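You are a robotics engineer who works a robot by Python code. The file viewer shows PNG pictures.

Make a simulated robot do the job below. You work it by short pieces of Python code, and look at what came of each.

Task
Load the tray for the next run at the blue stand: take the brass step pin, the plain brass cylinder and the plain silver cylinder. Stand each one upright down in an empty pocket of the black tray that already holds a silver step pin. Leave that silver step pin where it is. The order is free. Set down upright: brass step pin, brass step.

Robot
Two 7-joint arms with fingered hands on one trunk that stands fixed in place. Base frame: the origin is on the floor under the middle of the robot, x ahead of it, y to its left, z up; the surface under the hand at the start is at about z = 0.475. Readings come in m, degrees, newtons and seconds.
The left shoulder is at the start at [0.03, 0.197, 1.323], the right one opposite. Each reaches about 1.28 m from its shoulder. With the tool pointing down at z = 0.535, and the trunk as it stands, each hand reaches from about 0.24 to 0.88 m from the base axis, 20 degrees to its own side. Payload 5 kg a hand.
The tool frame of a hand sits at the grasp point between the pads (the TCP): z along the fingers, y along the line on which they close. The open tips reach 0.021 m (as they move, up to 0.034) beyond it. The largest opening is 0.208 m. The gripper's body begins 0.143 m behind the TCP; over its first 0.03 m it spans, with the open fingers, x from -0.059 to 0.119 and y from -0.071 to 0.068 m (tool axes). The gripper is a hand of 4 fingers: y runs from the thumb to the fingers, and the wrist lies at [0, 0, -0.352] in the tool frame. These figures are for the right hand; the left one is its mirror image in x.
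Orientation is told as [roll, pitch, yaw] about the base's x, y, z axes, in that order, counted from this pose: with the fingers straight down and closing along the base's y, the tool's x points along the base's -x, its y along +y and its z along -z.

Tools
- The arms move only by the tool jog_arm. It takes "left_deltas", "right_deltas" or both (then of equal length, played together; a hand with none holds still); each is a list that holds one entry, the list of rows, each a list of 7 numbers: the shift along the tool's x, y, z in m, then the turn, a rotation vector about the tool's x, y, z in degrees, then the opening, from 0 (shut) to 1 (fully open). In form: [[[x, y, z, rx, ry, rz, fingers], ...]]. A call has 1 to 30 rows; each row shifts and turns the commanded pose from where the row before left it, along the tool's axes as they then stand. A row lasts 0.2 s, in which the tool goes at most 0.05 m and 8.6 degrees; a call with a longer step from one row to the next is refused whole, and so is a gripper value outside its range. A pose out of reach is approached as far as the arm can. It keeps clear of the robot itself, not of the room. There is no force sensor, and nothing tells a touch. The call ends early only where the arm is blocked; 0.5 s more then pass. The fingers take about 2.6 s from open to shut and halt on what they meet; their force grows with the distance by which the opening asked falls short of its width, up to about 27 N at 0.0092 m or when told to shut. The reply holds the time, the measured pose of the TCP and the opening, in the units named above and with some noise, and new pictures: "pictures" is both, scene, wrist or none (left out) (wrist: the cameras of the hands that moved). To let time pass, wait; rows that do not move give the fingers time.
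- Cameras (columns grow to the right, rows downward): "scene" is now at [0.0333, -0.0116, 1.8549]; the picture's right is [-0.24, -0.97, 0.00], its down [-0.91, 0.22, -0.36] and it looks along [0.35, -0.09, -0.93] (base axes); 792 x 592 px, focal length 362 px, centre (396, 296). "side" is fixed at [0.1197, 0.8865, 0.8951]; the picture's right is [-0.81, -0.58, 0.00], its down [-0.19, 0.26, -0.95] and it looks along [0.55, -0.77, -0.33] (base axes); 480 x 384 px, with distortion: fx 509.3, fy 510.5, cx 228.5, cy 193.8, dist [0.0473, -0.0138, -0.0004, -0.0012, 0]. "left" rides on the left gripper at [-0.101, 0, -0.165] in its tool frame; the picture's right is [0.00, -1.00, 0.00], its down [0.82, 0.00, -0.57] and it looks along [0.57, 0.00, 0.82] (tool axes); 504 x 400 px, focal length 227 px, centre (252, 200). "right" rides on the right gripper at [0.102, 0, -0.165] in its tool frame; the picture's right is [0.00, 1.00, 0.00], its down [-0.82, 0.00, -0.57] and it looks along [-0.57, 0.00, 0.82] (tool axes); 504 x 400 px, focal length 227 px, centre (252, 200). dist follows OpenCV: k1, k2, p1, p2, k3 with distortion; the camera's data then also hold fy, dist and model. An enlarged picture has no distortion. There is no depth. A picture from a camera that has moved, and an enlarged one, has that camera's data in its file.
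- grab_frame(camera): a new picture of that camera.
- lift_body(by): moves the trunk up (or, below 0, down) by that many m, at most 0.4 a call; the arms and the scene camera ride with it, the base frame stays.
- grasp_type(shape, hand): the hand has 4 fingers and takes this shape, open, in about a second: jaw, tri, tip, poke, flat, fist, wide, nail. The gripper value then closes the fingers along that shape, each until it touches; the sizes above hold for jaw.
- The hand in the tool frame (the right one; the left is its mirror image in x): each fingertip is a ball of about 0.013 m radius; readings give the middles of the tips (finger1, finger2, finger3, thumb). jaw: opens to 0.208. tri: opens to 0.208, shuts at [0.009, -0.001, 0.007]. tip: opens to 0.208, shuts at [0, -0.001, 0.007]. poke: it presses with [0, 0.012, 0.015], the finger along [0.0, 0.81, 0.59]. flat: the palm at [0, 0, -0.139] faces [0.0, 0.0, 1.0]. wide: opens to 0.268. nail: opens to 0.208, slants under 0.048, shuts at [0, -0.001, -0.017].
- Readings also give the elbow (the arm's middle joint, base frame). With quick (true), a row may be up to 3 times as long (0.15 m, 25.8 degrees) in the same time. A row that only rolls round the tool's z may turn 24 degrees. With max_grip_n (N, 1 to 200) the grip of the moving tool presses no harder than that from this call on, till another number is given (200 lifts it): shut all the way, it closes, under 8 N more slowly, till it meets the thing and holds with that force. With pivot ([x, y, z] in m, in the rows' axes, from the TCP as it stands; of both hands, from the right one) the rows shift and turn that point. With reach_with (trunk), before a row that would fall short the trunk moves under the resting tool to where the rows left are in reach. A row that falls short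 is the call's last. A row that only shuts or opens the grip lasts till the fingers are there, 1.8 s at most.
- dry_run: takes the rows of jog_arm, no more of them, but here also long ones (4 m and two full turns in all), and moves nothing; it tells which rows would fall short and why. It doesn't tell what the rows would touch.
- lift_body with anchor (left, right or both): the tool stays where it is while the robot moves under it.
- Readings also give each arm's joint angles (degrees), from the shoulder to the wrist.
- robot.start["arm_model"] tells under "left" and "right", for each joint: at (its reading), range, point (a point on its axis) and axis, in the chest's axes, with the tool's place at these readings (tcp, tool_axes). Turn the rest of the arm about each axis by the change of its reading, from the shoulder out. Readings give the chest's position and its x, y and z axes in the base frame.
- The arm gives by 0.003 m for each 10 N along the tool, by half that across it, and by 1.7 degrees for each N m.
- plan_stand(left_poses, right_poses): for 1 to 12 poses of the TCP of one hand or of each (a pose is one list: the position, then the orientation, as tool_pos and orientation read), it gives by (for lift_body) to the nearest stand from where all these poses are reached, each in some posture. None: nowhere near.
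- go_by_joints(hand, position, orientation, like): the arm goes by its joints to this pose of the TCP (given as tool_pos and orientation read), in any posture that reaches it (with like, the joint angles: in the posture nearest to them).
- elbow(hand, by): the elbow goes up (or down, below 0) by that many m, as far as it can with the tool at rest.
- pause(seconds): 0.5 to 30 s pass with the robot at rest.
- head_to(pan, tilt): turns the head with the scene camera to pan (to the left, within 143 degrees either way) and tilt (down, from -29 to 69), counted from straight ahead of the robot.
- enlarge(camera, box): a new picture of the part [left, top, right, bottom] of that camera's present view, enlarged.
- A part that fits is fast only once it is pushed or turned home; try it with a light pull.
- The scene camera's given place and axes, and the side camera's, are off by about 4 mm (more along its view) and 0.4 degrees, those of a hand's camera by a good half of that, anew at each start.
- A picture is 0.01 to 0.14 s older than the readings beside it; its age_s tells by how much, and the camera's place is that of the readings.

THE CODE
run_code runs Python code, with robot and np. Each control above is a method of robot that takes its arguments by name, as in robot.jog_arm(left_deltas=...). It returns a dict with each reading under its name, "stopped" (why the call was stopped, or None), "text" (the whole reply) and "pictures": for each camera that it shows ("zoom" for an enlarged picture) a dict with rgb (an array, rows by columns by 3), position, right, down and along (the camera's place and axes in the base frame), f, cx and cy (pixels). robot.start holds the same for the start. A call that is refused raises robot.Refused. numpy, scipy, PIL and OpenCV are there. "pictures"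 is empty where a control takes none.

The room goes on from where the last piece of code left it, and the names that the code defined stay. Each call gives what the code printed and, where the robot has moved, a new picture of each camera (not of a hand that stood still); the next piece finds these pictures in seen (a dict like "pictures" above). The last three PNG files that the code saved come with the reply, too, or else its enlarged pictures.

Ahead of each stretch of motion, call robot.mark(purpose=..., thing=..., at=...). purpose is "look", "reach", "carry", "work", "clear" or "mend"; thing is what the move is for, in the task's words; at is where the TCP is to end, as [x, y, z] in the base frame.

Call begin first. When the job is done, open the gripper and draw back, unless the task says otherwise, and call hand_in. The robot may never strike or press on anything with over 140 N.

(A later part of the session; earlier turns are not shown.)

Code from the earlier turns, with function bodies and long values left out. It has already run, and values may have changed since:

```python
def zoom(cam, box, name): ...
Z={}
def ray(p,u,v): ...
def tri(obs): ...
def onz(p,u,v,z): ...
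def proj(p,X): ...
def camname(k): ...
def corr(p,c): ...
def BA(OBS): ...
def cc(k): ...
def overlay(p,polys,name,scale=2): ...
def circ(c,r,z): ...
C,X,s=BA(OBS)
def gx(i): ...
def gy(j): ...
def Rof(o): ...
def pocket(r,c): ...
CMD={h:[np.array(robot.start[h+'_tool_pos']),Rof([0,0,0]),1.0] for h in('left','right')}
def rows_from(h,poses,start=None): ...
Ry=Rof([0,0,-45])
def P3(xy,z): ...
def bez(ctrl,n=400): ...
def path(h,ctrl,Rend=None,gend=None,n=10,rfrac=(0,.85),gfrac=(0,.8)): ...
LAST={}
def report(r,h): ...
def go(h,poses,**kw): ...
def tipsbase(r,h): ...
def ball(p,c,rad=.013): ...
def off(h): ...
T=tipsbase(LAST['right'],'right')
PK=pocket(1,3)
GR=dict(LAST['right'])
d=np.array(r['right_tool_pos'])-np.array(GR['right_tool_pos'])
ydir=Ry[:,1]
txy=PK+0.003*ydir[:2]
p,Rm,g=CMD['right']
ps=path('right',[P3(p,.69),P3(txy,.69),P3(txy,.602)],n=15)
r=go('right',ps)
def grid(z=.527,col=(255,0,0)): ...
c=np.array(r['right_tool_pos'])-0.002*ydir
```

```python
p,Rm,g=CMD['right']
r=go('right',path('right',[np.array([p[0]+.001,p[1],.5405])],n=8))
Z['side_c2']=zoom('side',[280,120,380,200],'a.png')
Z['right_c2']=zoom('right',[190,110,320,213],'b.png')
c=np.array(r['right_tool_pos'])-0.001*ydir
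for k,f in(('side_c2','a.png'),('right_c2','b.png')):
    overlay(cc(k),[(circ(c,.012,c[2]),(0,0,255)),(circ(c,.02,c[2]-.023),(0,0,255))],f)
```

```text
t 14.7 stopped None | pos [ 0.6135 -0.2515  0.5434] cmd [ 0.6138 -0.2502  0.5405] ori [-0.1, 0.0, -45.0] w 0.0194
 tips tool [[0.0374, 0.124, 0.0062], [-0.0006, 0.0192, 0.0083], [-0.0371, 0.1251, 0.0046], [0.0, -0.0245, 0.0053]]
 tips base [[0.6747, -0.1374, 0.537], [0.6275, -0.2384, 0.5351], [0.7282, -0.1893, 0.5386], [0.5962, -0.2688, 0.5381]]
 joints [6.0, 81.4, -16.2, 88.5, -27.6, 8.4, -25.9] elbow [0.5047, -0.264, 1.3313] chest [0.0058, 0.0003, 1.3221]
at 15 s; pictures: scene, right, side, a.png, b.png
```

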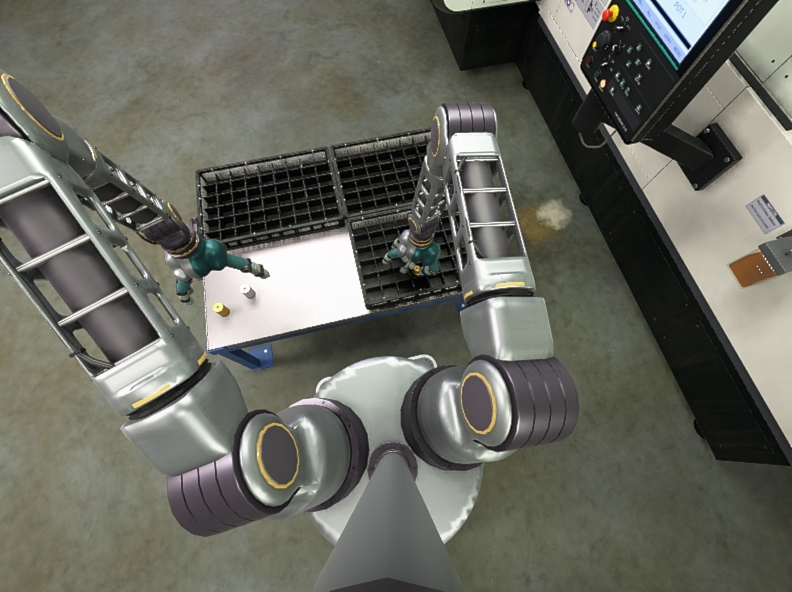

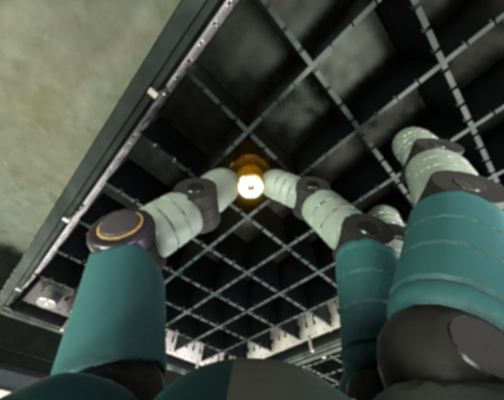

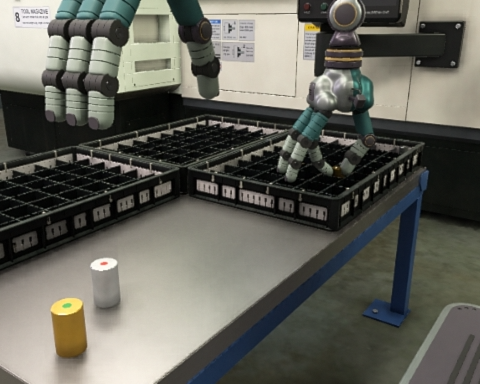

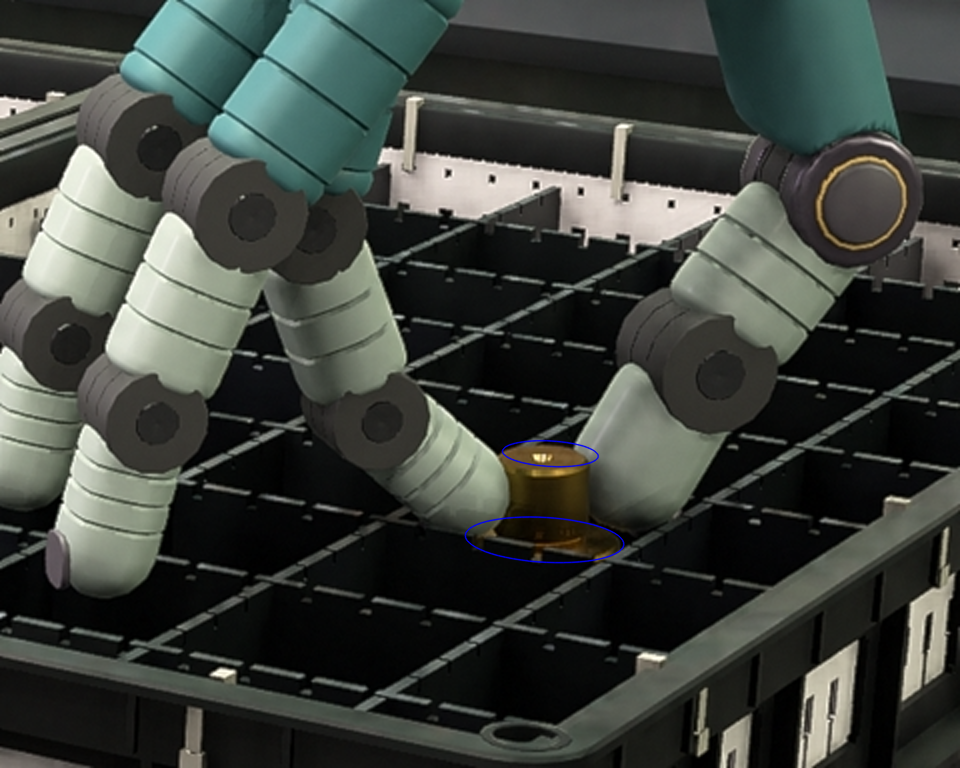

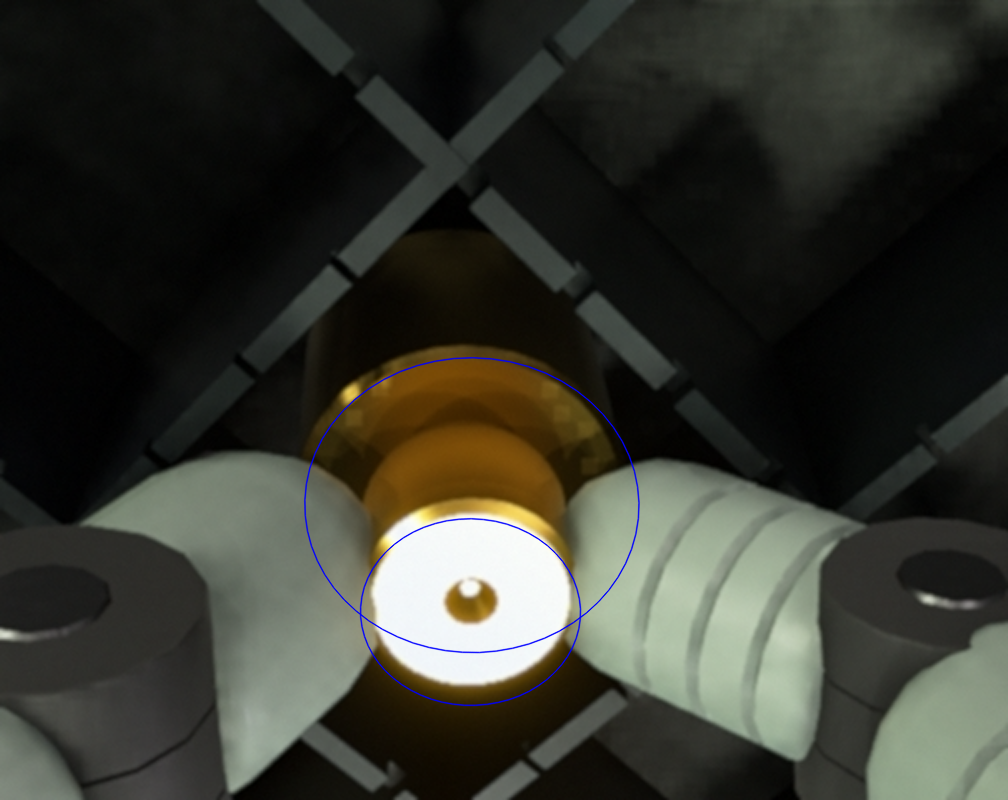

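```python
p,Rm,g=CMD['right']
q=p+[0,0,-.0015]
r=go('right',[(q,Rm,0.0)])
robot.mark(purpose='clear',thing='brass step pin',at=[.56,-.47,.72])
r=go('right',[(q,Rm,0.14)])
Z['side_c3']=zoom('side',[280,120,380,200],'a.png')
Z['right_c3']=zoom('right',[190,110,320,213],'b.png')
```

```text
t 15.1 stopped None | pos [ 0.6138 -0.2518  0.5433] cmd [ 0.6138 -0.2502  0.539 ] ori [-0.1, -0.1, -44.9] w 0.0194
 tips tool [[0.0374, 0.124, 0.0062], [-0.0006, 0.0192, 0.0083], [-0.0371, 0.1251, 0.0046], [0.0, -0.0245, 0.0053]]
 tips base [[0.6748, -0.1376, 0.5368], [0.6278, -0.2386, 0.535], [0.7284, -0.1894, 0.5385], [0.5965, -0.2692, 0.538]]
 joints [6.0, 81.4, -16.1, 88.3, -27.6, 8.6, -25.9] elbow [0.5042, -0.2672, 1.3315] chest [0.0047, -0.0001, 1.3218]
t 16.6 stopped None | pos [ 0.6128 -0.2511  0.5408] cmd [ 0.6138 -0.2502  0.539 ] ori [-0.3, 0.0, -44.6] w 0.0282
 tips tool [[0.0374, 0.124, 0.0062], [-0.0002, 0.02, 0.0071], [-0.0371, 0.1251, 0.0046], [-0.0003, -0.0263, 0.0034]]
 tips base [[0.6732, -0.1366, 0.534], [0.627, -0.237, 0.5336], [0.727, -0.1881, 0.5355], [0.5945, -0.27, 0.5375]]
 joints [6.0, 81.6, -16.1, 88.1, -27.7, 8.8, -26.0] elbow [0.5068, -0.2633, 1.3286] chest [0.0049, -0.0001, 1.3217]
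at 17 s; pictures: scene, right, side, a.png, b.png
```

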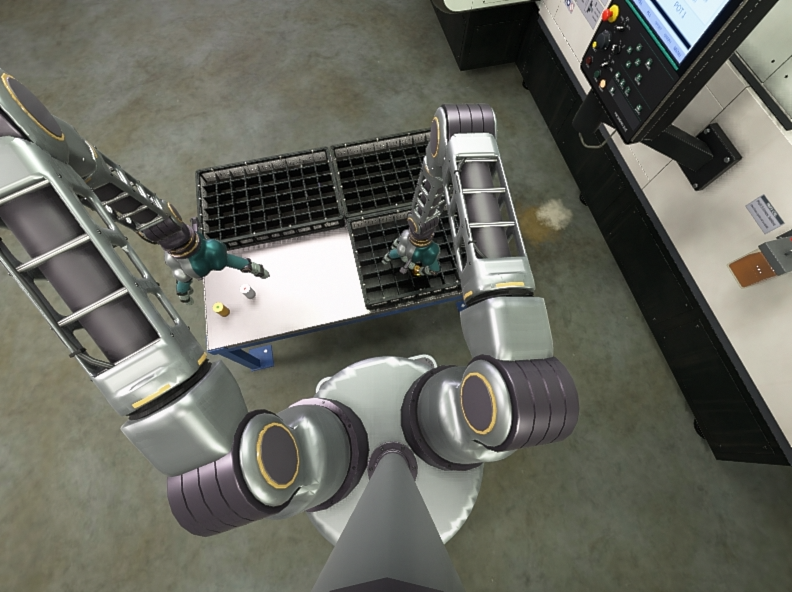

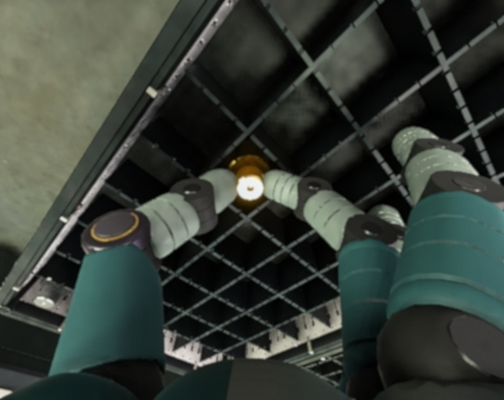

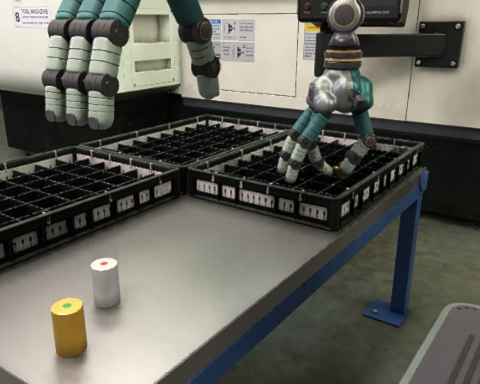

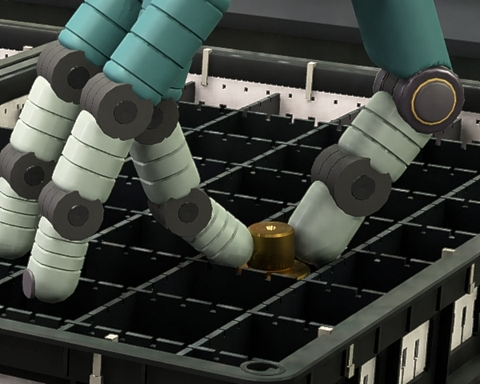

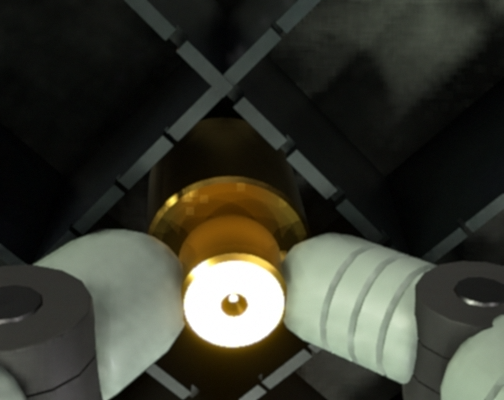

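```python
print('pin top now',tri([(cc('side_c3'),272,228),(cc('right_c3'),234,304)]))
print('pin top before',tri([(cc('side_c2'),271.5,228.5),(cc('right_c2'),235.5,300.5)]))
park=np.array([.56,-.47,.74])
robot.mark(purpose='clear',thing='brass step pin',at=park.tolist())
p,Rm,g=CMD['right']
ps=path('right',[P3(p,.66),P3(p,.72),park],gend=1.0,n=14,gfrac=(.3,.6))
print(np.array([[*q,g] for q,_,g in ps]))
r=go('right',ps)
Z['scene_p1']=zoom('scene',[345,205,520,320],'a.png')
st=robot.start['pictures']['scene']
print('far-left tray near rim', onz(corr(st,C['scene']),190+185*160/792,140+505*120/592,.55), onz(corr(st,C['scene']),190+670*160/792,140+408*120/592,.55))
```

```text
pin top now (array([ 0.6136, -0.2521,  0.5423]), [0.0006, 0.0006])
pin top before (array([ 0.6131, -0.2512,  0.5423]), [0.001, 0.001])
[[ 0.6138 -0.2502  0.5442  0.14  ]
 [ 0.6138 -0.2502  0.5588  0.14  ]
 [ 0.6137 -0.2506  0.5811  0.14  ]
 [ 0.6133 -0.2525  0.6096  0.14  ]
 [ 0.6117 -0.2588  0.6422  0.3038]
 [ 0.6077 -0.2751  0.6742  0.5086]
 [ 0.6009 -0.3029  0.6989  0.7133]
 [ 0.5928 -0.3362  0.7148  0.9181]
 [ 0.5844 -0.3702  0.7249  1.    ]
 [ 0.5767 -0.4019  0.7314  1.    ]
 [ 0.57   -0.4293  0.7355  1.    ]
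 [ 0.5647 -0.4509  0.7381  1.    ]
 [ 0.5612 -0.465   0.7395  1.    ]
 [ 0.56   -0.47    0.74    1.    ]]
t 20.5 stopped None | pos [ 0.5596 -0.4689  0.742 ] cmd [ 0.56 -0.47  0.74] ori [0.0, 0.0, -44.9] w 0.2074
 tips tool [[0.037, 0.1643, -0.0203], [0.0005, 0.1167, 0.0093], [-0.0363, 0.1638, -0.0199], [-0.0001, -0.1198, 0.0054]]
 tips base [[0.6494, -0.3264, 0.7623], [0.6416, -0.3859, 0.7327], [0.7009, -0.3785, 0.7619], [0.4751, -0.5538, 0.7366]]
 joints [24.5, 51.7, -10.3, 104.4, -33.6, 16.6, -43.5] elbow [0.3916, -0.4499, 1.5139] chest [0.006, 0.0, 1.3213]
far-left tray near rim [0.9028 0.4747 0.55  ] [0.9022 0.0702 0.55  ]
at 21 s; pictures: scene, right, side, a.png
```

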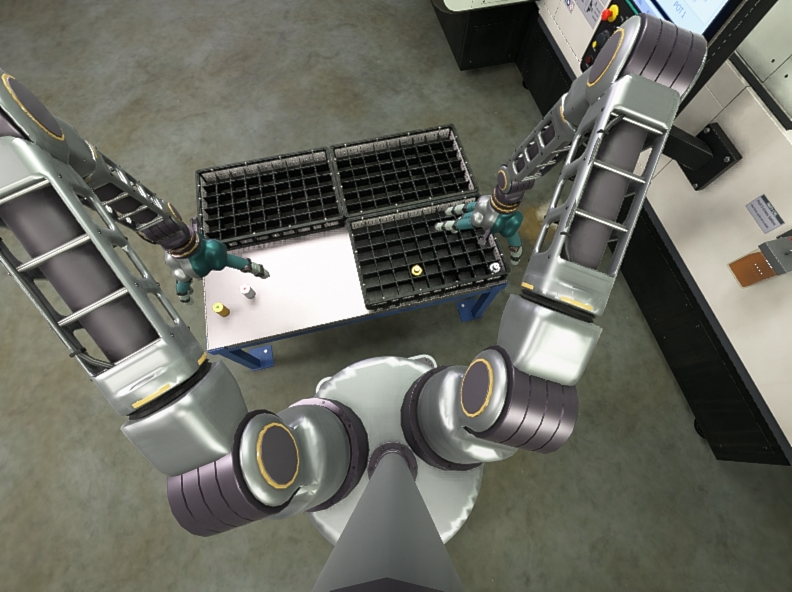

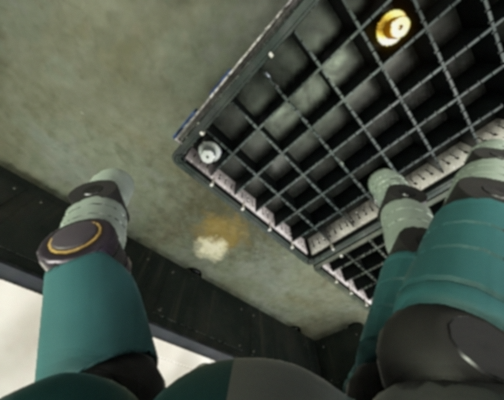

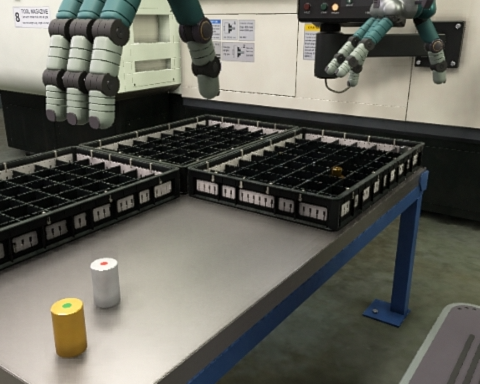

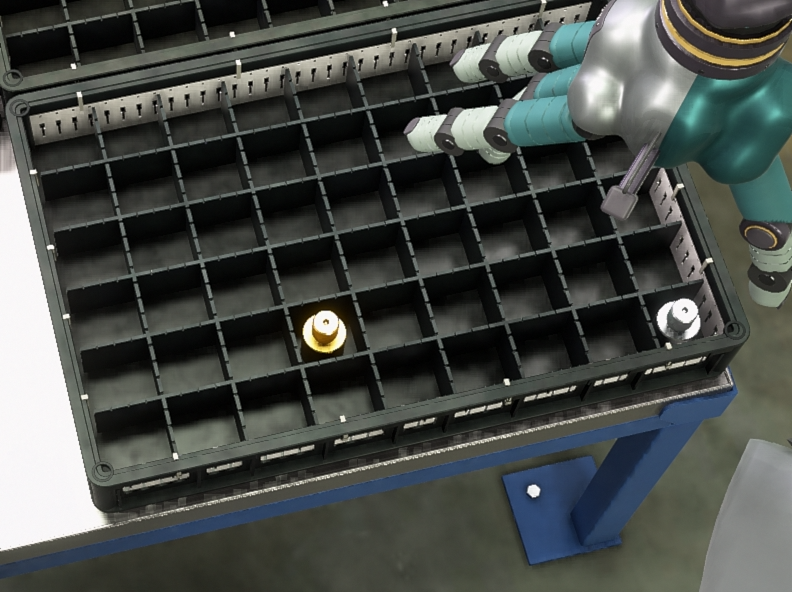

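```python
robot.mark(purpose='reach',thing='plain silver cylinder',at=[float(X['sc'][0]),float(X['sc'][1]),0.541])
r=robot.grasp_type(shape='tip',hand='left');report(r,'left')
r=go('left',path('left',[P3(X['sc'],.70),P3(X['sc'],.583)],Ry,0.28,n=11,gfrac=(0,.1)))
Z['side_h2']=zoom('side',[20,190,200,334],'a.png')
Z['left_h2']=zoom('left',[170,100,340,235],'b.png')
def cylov(c,top,h=.0646,col=(0,0,255)): return [(circ(c,.02,top),col),(circ(c,.02,top-h),col)]
T=tipsbase(r,'left')
for k,f in(('side_h2','a.png'),('left_h2','b.png')):
    p=cc(k);overlay(p,[(ball(p,T[1]),(255,0,0)),(ball(p,T[3],.015),(255,0,0))]+cylov(X['sc'],X['sc'][2]),f)
```

```text
t 21.4 stopped None | pos [0.5935 0.397  0.7973] cmd [0.5934 0.3974 0.7973] ori [0.0, 0.0, 0.1] w 0.2078
 tips tool [[-0.0372, 0.1626, -0.0182], [0.0001, 0.1171, 0.0071], [0.0367, 0.163, -0.0185], [0.0004, -0.1198, 0.0063]]
 tips base [[0.6304, 0.5597, 0.8155], [0.5932, 0.5141, 0.7902], [0.5565, 0.5599, 0.8158], [0.5933, 0.2772, 0.791]]
 joints [5.0, 50.7, -24.2, 106.9, -0.8, 17.8, 71.0] elbow [0.4231, 0.3367, 1.5631] chest [0.006, 0.0001, 1.3213]
t 24.8 stopped None | pos [0.6858 0.4273 0.5842] cmd [0.6863 0.4273 0.583 ] ori [-0.1, 0.0, -45.1] w 0.0572
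 tips tool [[-0.037, 0.1596, -0.0152], [-0.0002, 0.0405, 0.0083], [0.0366, 0.1601, -0.0147], [-0.0005, -0.0444, 0.006]]
 tips base [[0.825, 0.5138, 0.5991], [0.7146, 0.4557, 0.5758], [0.7734, 0.5663, 0.5986], [0.6547, 0.3956, 0.5783]]
 joints [20.7, 76.3, -12.0, 73.5, -16.8, 23.2, 37.1] elbow [0.4724, 0.3877, 1.3286] chest [0.0064, 0.0003, 1.3214]
at 25 s; pictures: scene, left, side, a.png, b.png
```

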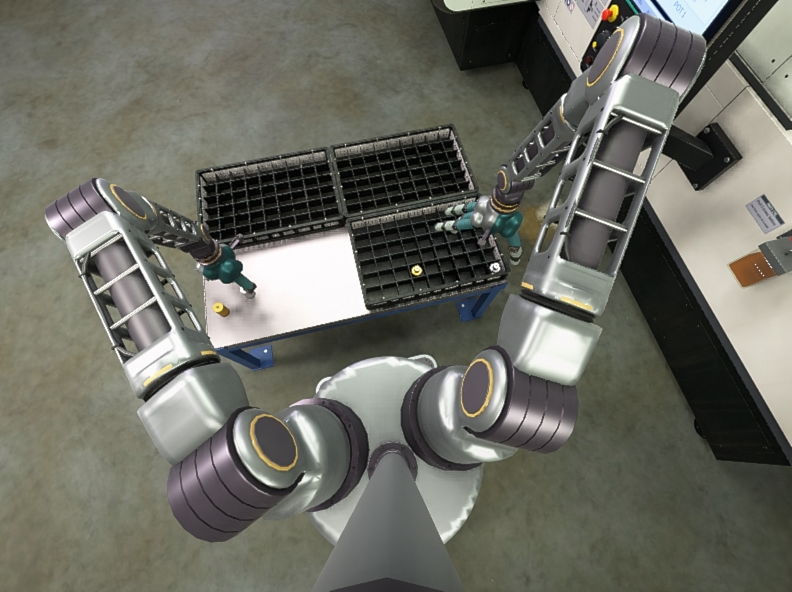

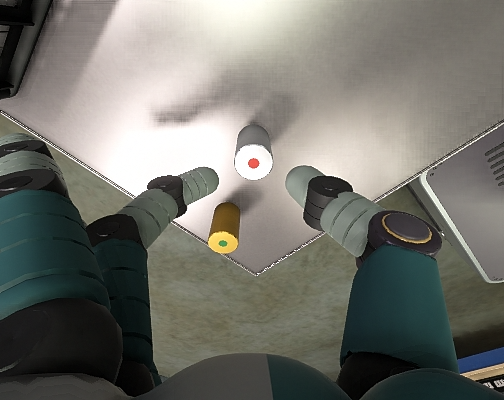

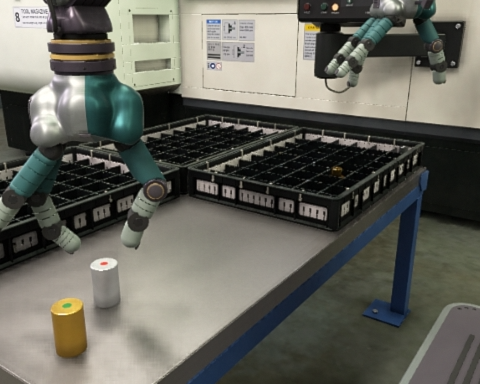

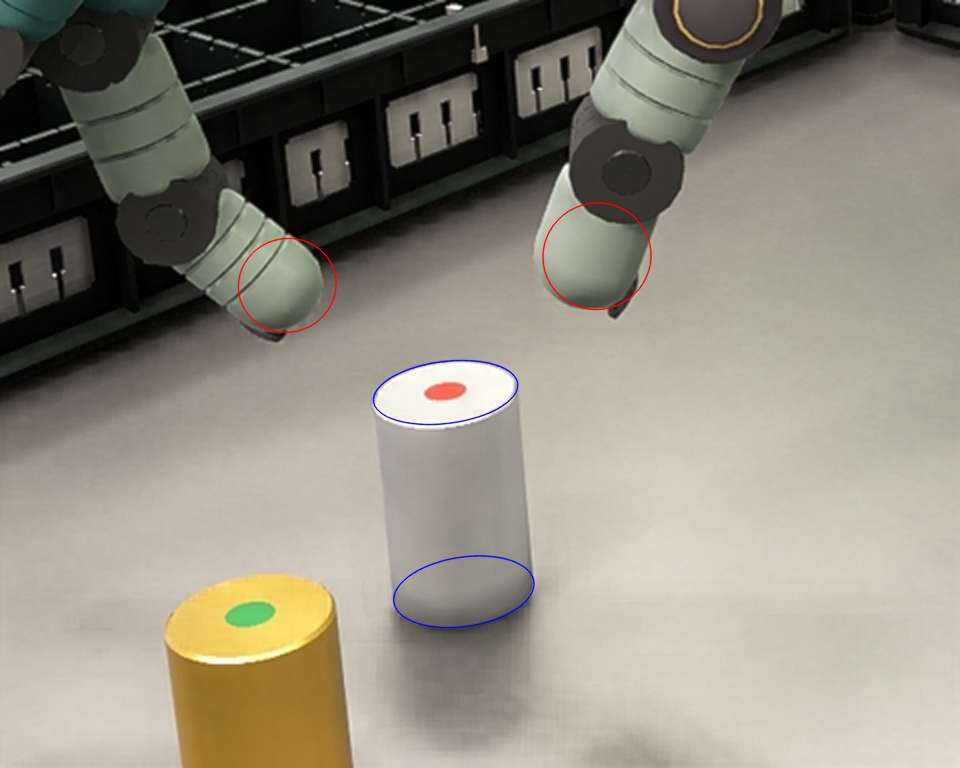

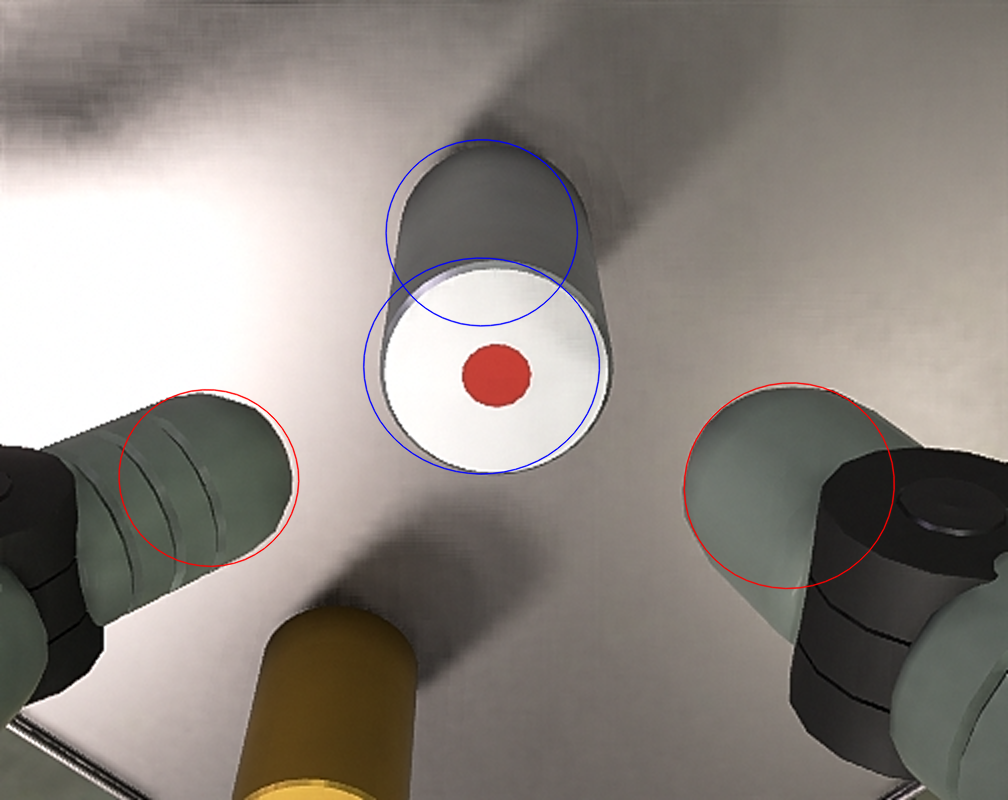

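```python
p,Rm,g=CMD['left']
q=p-0.0012*Rm[:,1];q[2]=0.5393
r=go('left',path('left',[q],n=5))
Z['side_h3']=zoom('side',[45,225,165,321],'a.png')
Z['left_h3']=zoom('left',[190,130,314,228],'b.png')
T=tipsbase(r,'left')
for k,f in(('side_h3','a.png'),('left_h3','b.png')):
    p=cc(k);overlay(p,[(ball(p,T[1]),(255,0,0)),(ball(p,T[3],.015),(255,0,0))]+cylov(X['sc'],X['sc'][2]),f)
```

```text
t 26.3 stopped None | pos [0.6855 0.4269 0.5425] cmd [0.6854 0.4265 0.5393] ori [-0.1, 0.0, -45.1] w 0.0576
 tips tool [[-0.0372, 0.1588, -0.0133], [-0.0001, 0.0423, 0.0098], [0.0371, 0.1588, -0.0138], [-0.0005, -0.0444, 0.006]]
 tips base [[0.8243, 0.5127, 0.5555], [0.7155, 0.4567, 0.5326], [0.7718, 0.5653, 0.556], [0.6544, 0.3952, 0.5366]]
 joints [22.2, 81.3, -11.8, 68.1, -16.5, 23.4, 36.4] elbow [0.4683, 0.384, 1.2869] chest [0.0063, 0.0003, 1.3214]
at 26 s; pictures: scene, left, side, a.png, b.png
```

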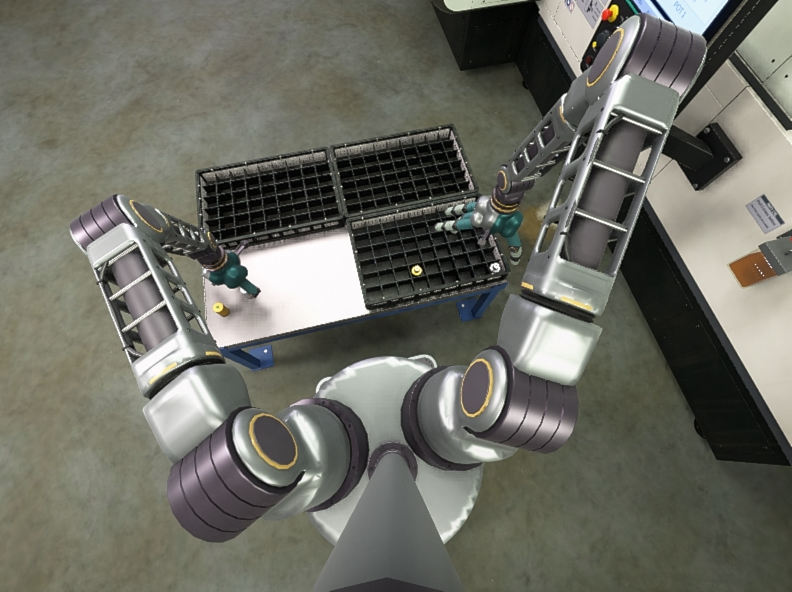

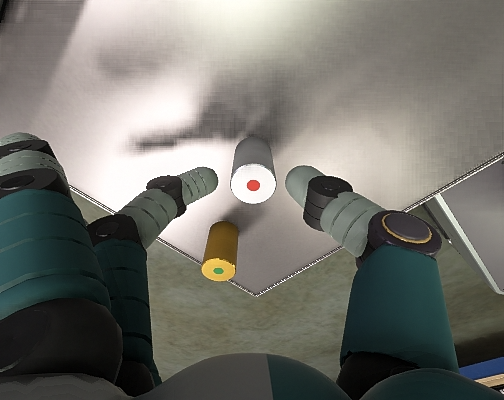

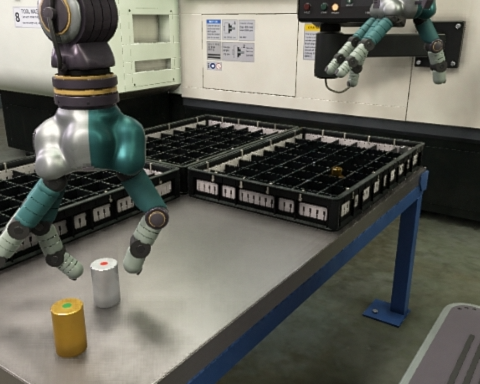

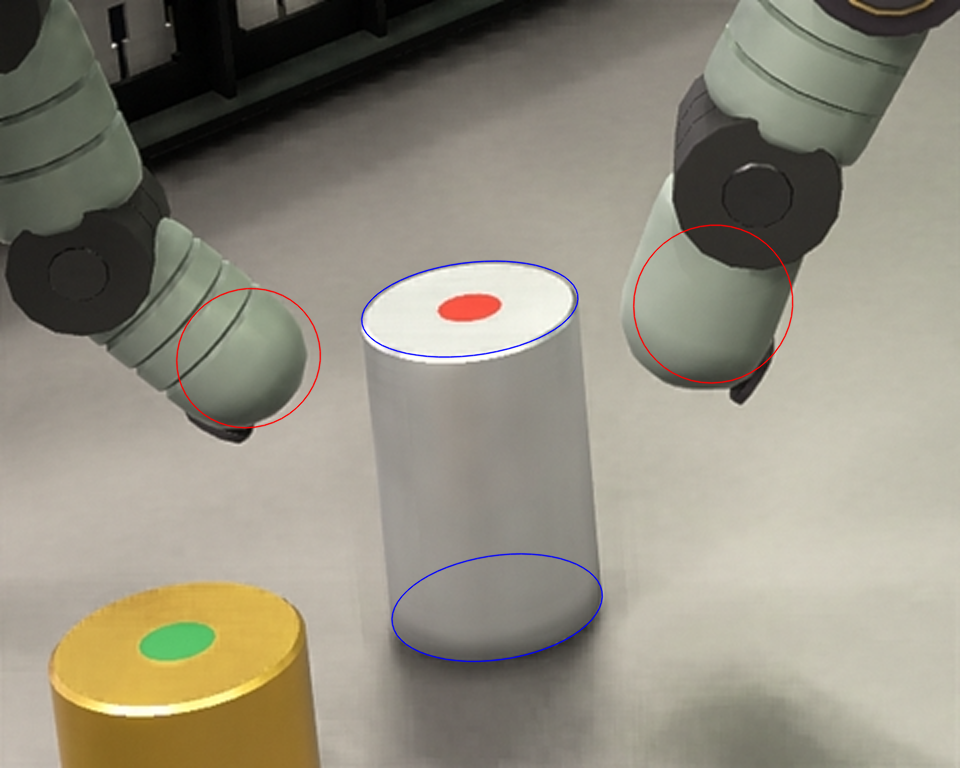

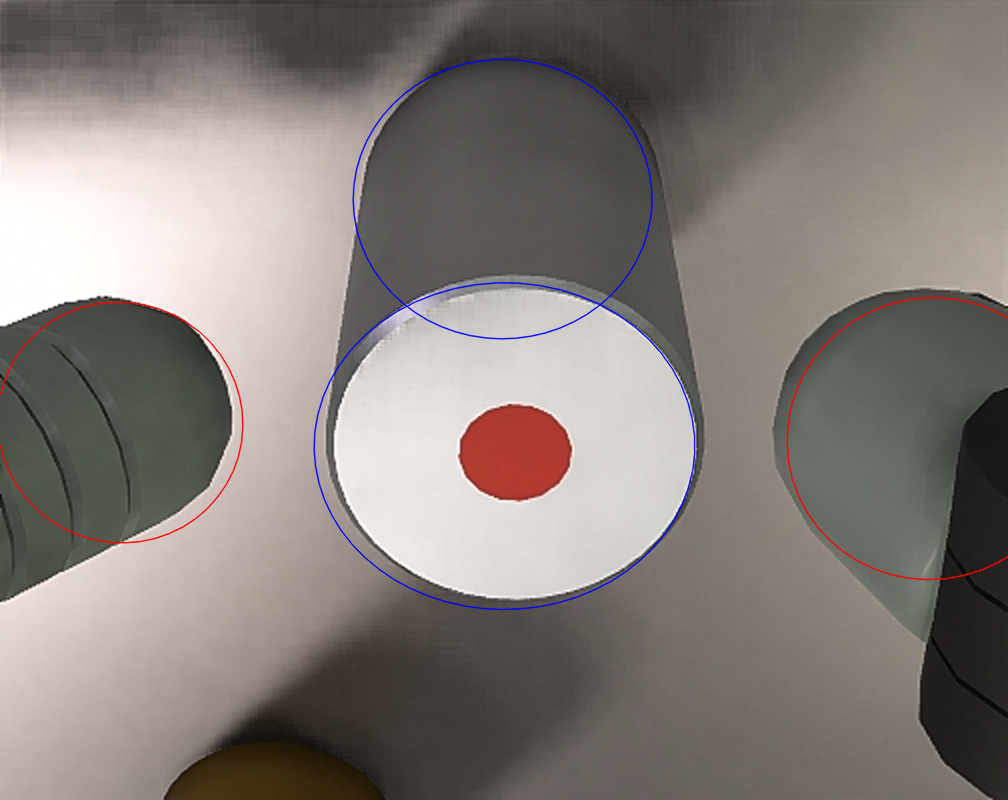

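```python
p,Rm,g=CMD['left']
q=p-0.0007*Rm[:,1]+[0,0,-.0015]
r=go('left',[(q,Rm,0.24),(q,Rm,0.0)],max_grip_n=22)
Z['side_g3']=zoom('side',[45,225,165,321],'a.png')
Z['left_g3']=zoom('left',[190,130,314,228],'b.png')
T=tipsbase(r,'left')
for k,f in(('side_g3','a.png'),('left_g3','b.png')):
    p=cc(k);overlay(p,[(ball(p,T[1]),(255,0,0)),(ball(p,T[3],.015),(255,0,0))]+cylov(X['sc'],X['sc'][2]),f)
```

```text
t 28.2 stopped None | pos [0.683  0.4269 0.5393] cmd [0.685  0.426  0.5378] ori [-0.1, 0.0, -45.1] w 0.0352
 tips tool [[-0.0363, 0.1422, -0.0017], [-0.0003, 0.0286, 0.0079], [0.0366, 0.1465, -0.006], [0.0007, -0.0325, 0.0054]]
 tips base [[0.8094, 0.5016, 0.5408], [0.7035, 0.4469, 0.5314], [0.7609, 0.5562, 0.545], [0.6595, 0.4044, 0.534]]
 joints [22.2, 81.5, -11.9, 68.1, -16.5, 23.2, 36.5] elbow [0.4718, 0.3847, 1.2858] chest [0.0065, 0.0003, 1.3213]
at 28 s; pictures: scene, left, side, a.png, b.png
```

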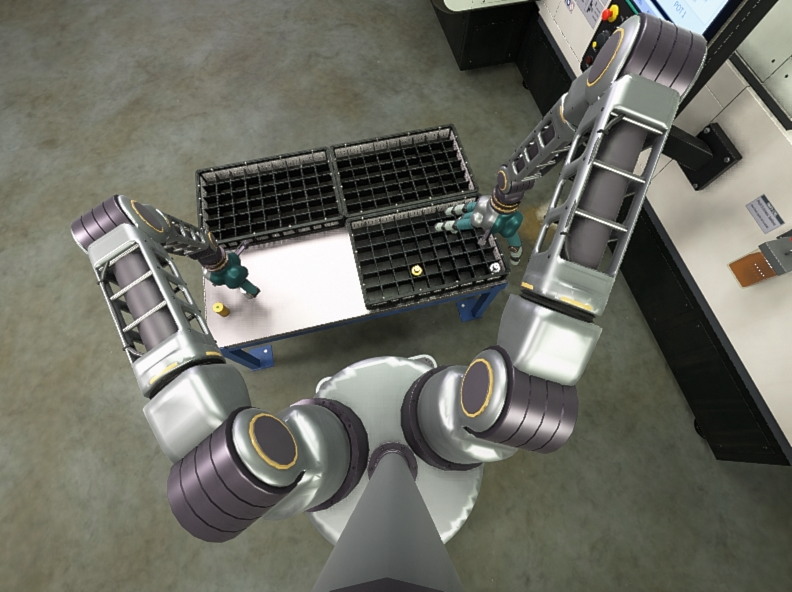

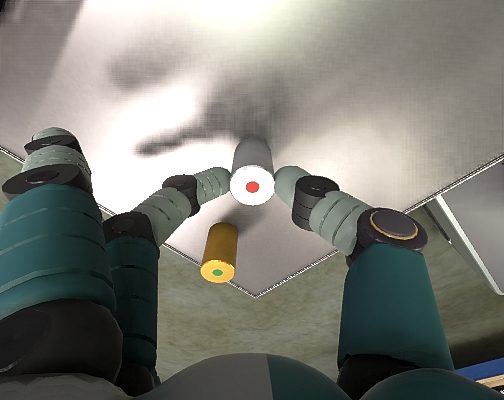

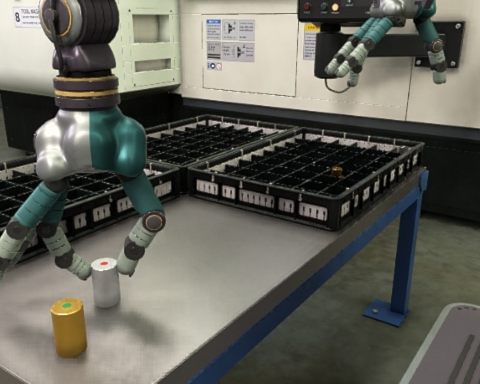

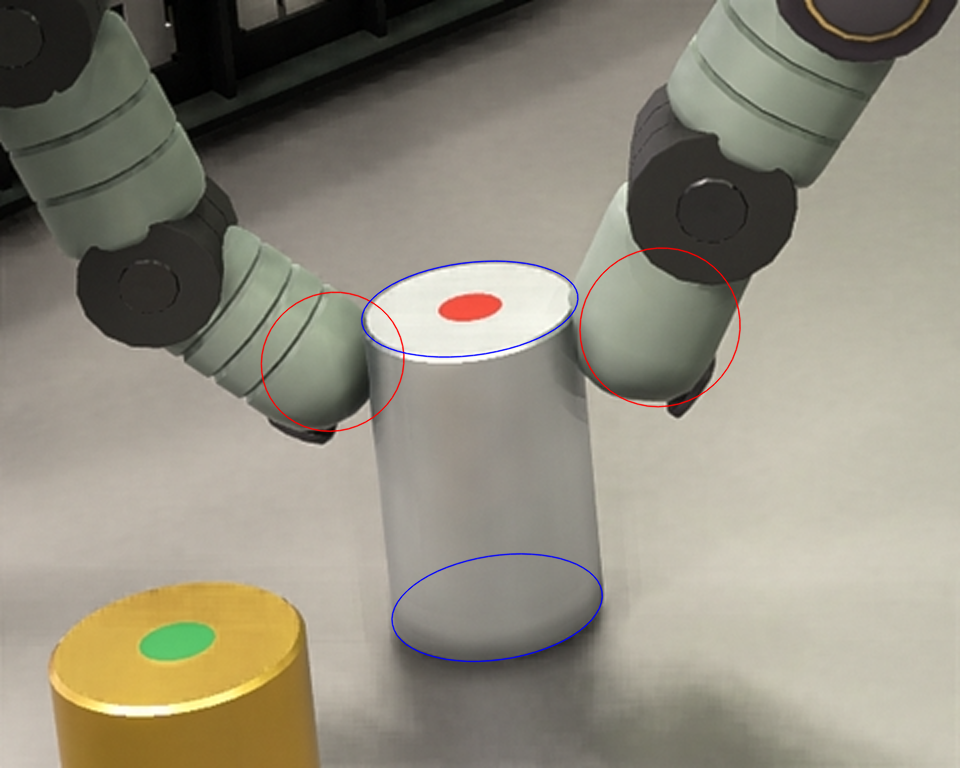

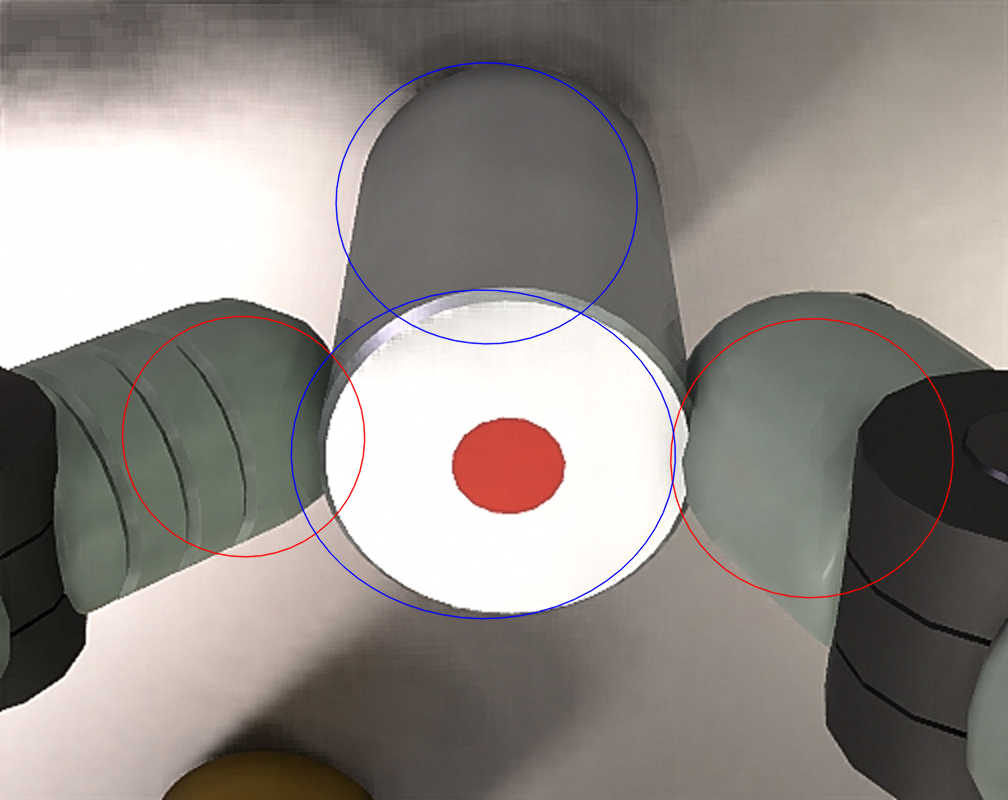

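```python
PK=pocket(1,1)
robot.mark(purpose='carry',thing='plain silver cylinder',at=[float(PK[0]),float(PK[1]),0.548])
GL=dict(LAST['left'])
p,Rm,g=CMD['left']
r=go('left',path('left',[p+[0,0,.03]],n=4))
Z['side_g4']=zoom('side',[45,205,165,301],'a.png')
Z['left_g4']=zoom('left',[190,130,314,228],'b.png')
c=X['sc']+[0,0,r['left_tool_pos'][2]-GL['left_tool_pos'][2]]
for k,f in(('side_g4','a.png'),('left_g4','b.png')):
    p=cc(k);overlay(p,cylov(c,c[2]),f)
R90=Rof([0,0,-90])
print(robot.dry_run(left_deltas=[rows_from('left',[(P3(X['sc'],.65),Ry,0),(P3(PK,.65),R90,0),(P3(PK,.547),R90,0)])])['text'])
```

```text
t 29.4 stopped None | pos [0.6852 0.425  0.5697] cmd [0.685  0.426  0.5678] ori [0.0, -0.2, -45.1] w 0.0349
 tips tool [[-0.037, 0.1375, 0.0021], [-0.0003, 0.0286, 0.0079], [0.0376, 0.1235, 0.0057], [0.0007, -0.0325, 0.0054]]
 tips base [[0.8087, 0.4958, 0.5677], [0.7057, 0.445, 0.5618], [0.7462, 0.5388, 0.5639], [0.6617, 0.4025, 0.5643]]
 joints [21.0, 78.0, -12.2, 72.1, -16.3, 22.8, 36.8] elbow [0.4733, 0.3852, 1.3157] chest [0.0065, 0.0004, 1.3213]
every row is in reach
left fingertips at the last pose, as now bent (base frame): [[0.748, -0.163, 0.548], [0.639, -0.126, 0.541], [0.734, -0.089, 0.543], [0.577, -0.126, 0.544]]
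at 29 s; pictures: scene, left, side, a.png, b.png
```

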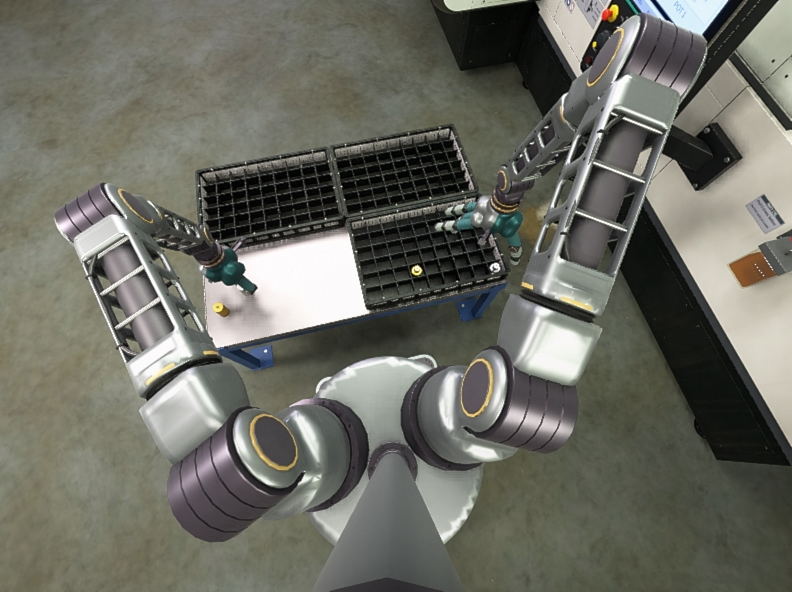

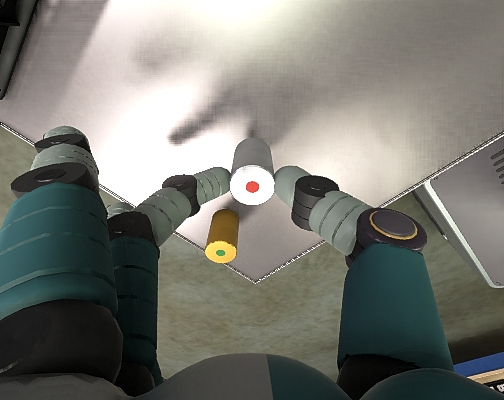

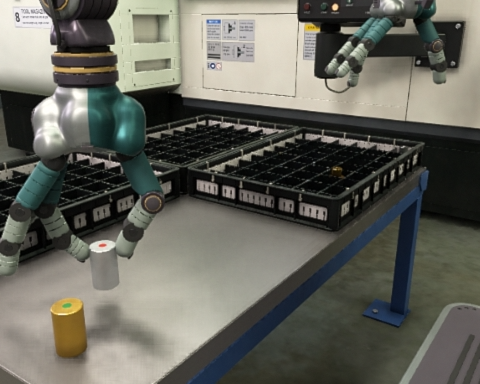

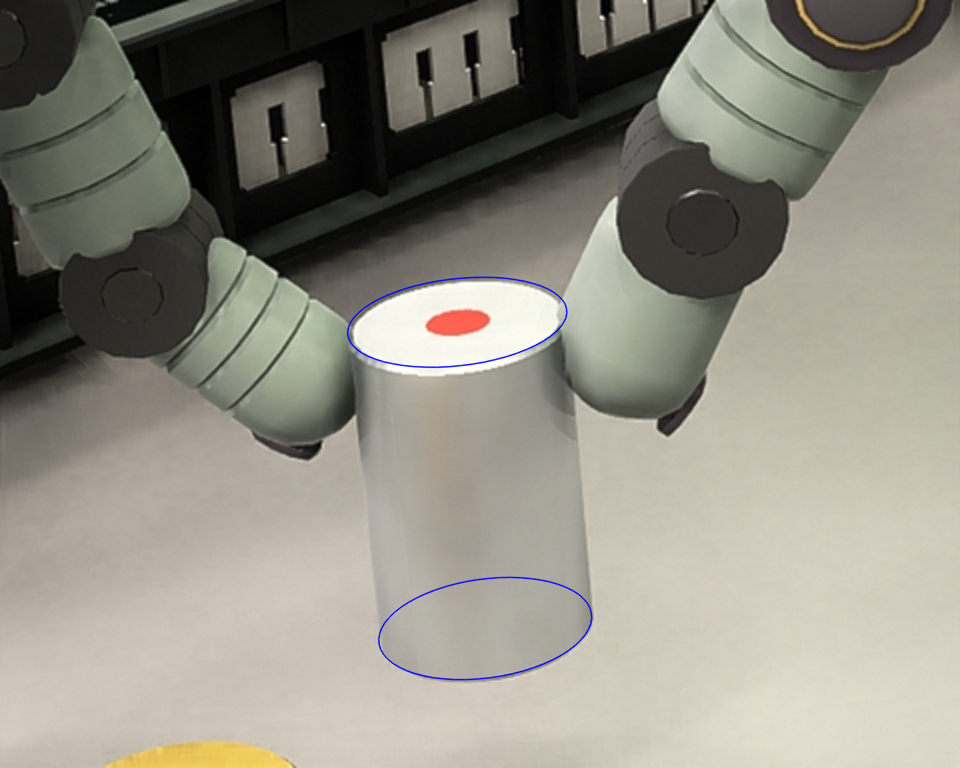

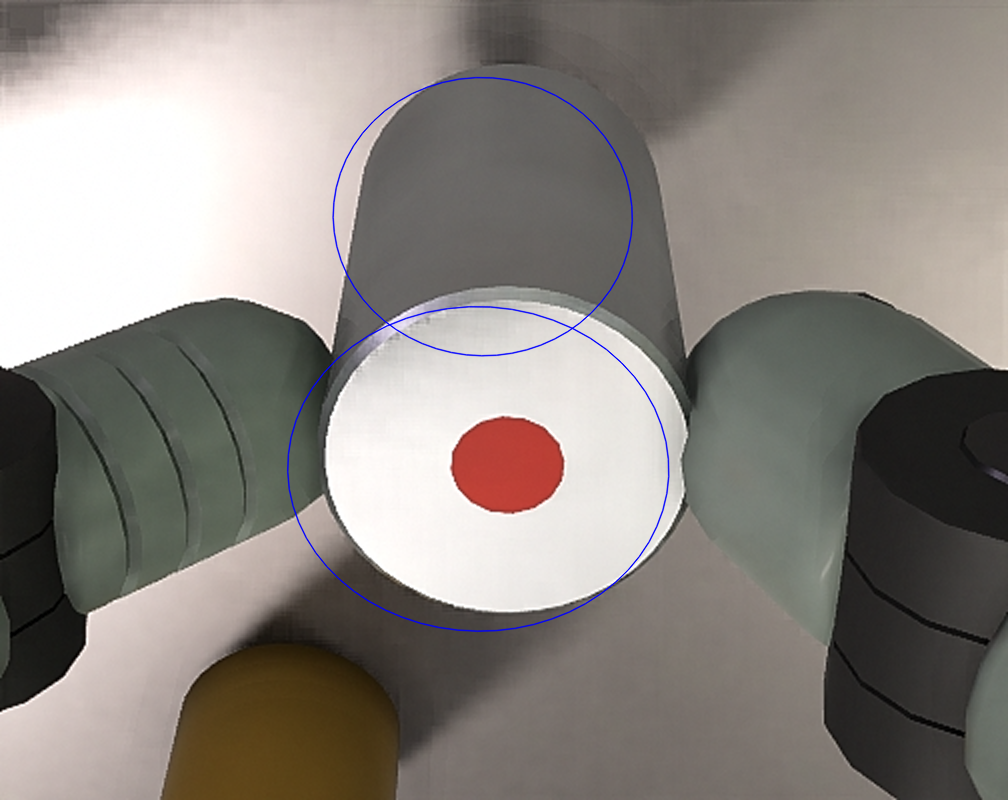

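```python
p,Rm,g=CMD['left']
ps=path('left',[P3(p,.66),P3(PK,.70),P3(PK,.68),P3(PK,.604)],R90,n=22)
print(np.array([q for q,_,_ in ps])[10:])
r=go('left',ps)
Z['side_c4']=zoom('side',[250,110,370,206],'a.png')
Z['left_c4']=zoom('left',[170,80,340,215],'b.png')
c=np.array(r['left_tool_pos'])
for k,f in(('side_c4','a.png'),('left_c4','b.png')):
    overlay(cc(k),grid()+cylov(c,c[2])+[(circ(PK,.02,.527),(0,255,0))],f)
```

```text
[[ 0.6469  0.1429  0.6628]
 [ 0.6412  0.1011  0.667 ]
 [ 0.6357  0.0599  0.67  ]
 [ 0.6303  0.02    0.6716]
 [ 0.6252 -0.0178  0.6715]
 [ 0.6205 -0.0527  0.6691]
 [ 0.6164 -0.0838  0.6636]
 [ 0.613  -0.1088  0.6528]
 [ 0.6111 -0.1226  0.6353]
 [ 0.6107 -0.1256  0.6185]
 [ 0.6107 -0.1259  0.6077]
 [ 0.6107 -0.1259  0.604 ]]
t 34.2 stopped None | pos [ 0.6097 -0.1281  0.6069] cmd [ 0.6107 -0.1259  0.604 ] ori [0.0, 0.2, -90.0] w 0.0002
 tips tool [[-0.0372, 0.1239, 0.0057], [0.001, 0.0086, 0.0074], [0.037, 0.1247, 0.006], [0.0003, -0.0147, 0.0049]]
 tips base [[0.7336, -0.1653, 0.6011], [0.6183, -0.1271, 0.5995], [0.7344, -0.0911, 0.601], [0.595, -0.1278, 0.602]]
 joints [-26.2, 88.4, -11.3, 81.7, -21.4, 19.6, 45.9] elbow [0.4658, -0.0038, 1.3633] chest [0.0064, -0.0037, 1.3208]
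at 34 s; pictures: scene, left, side, a.png, b.png
```

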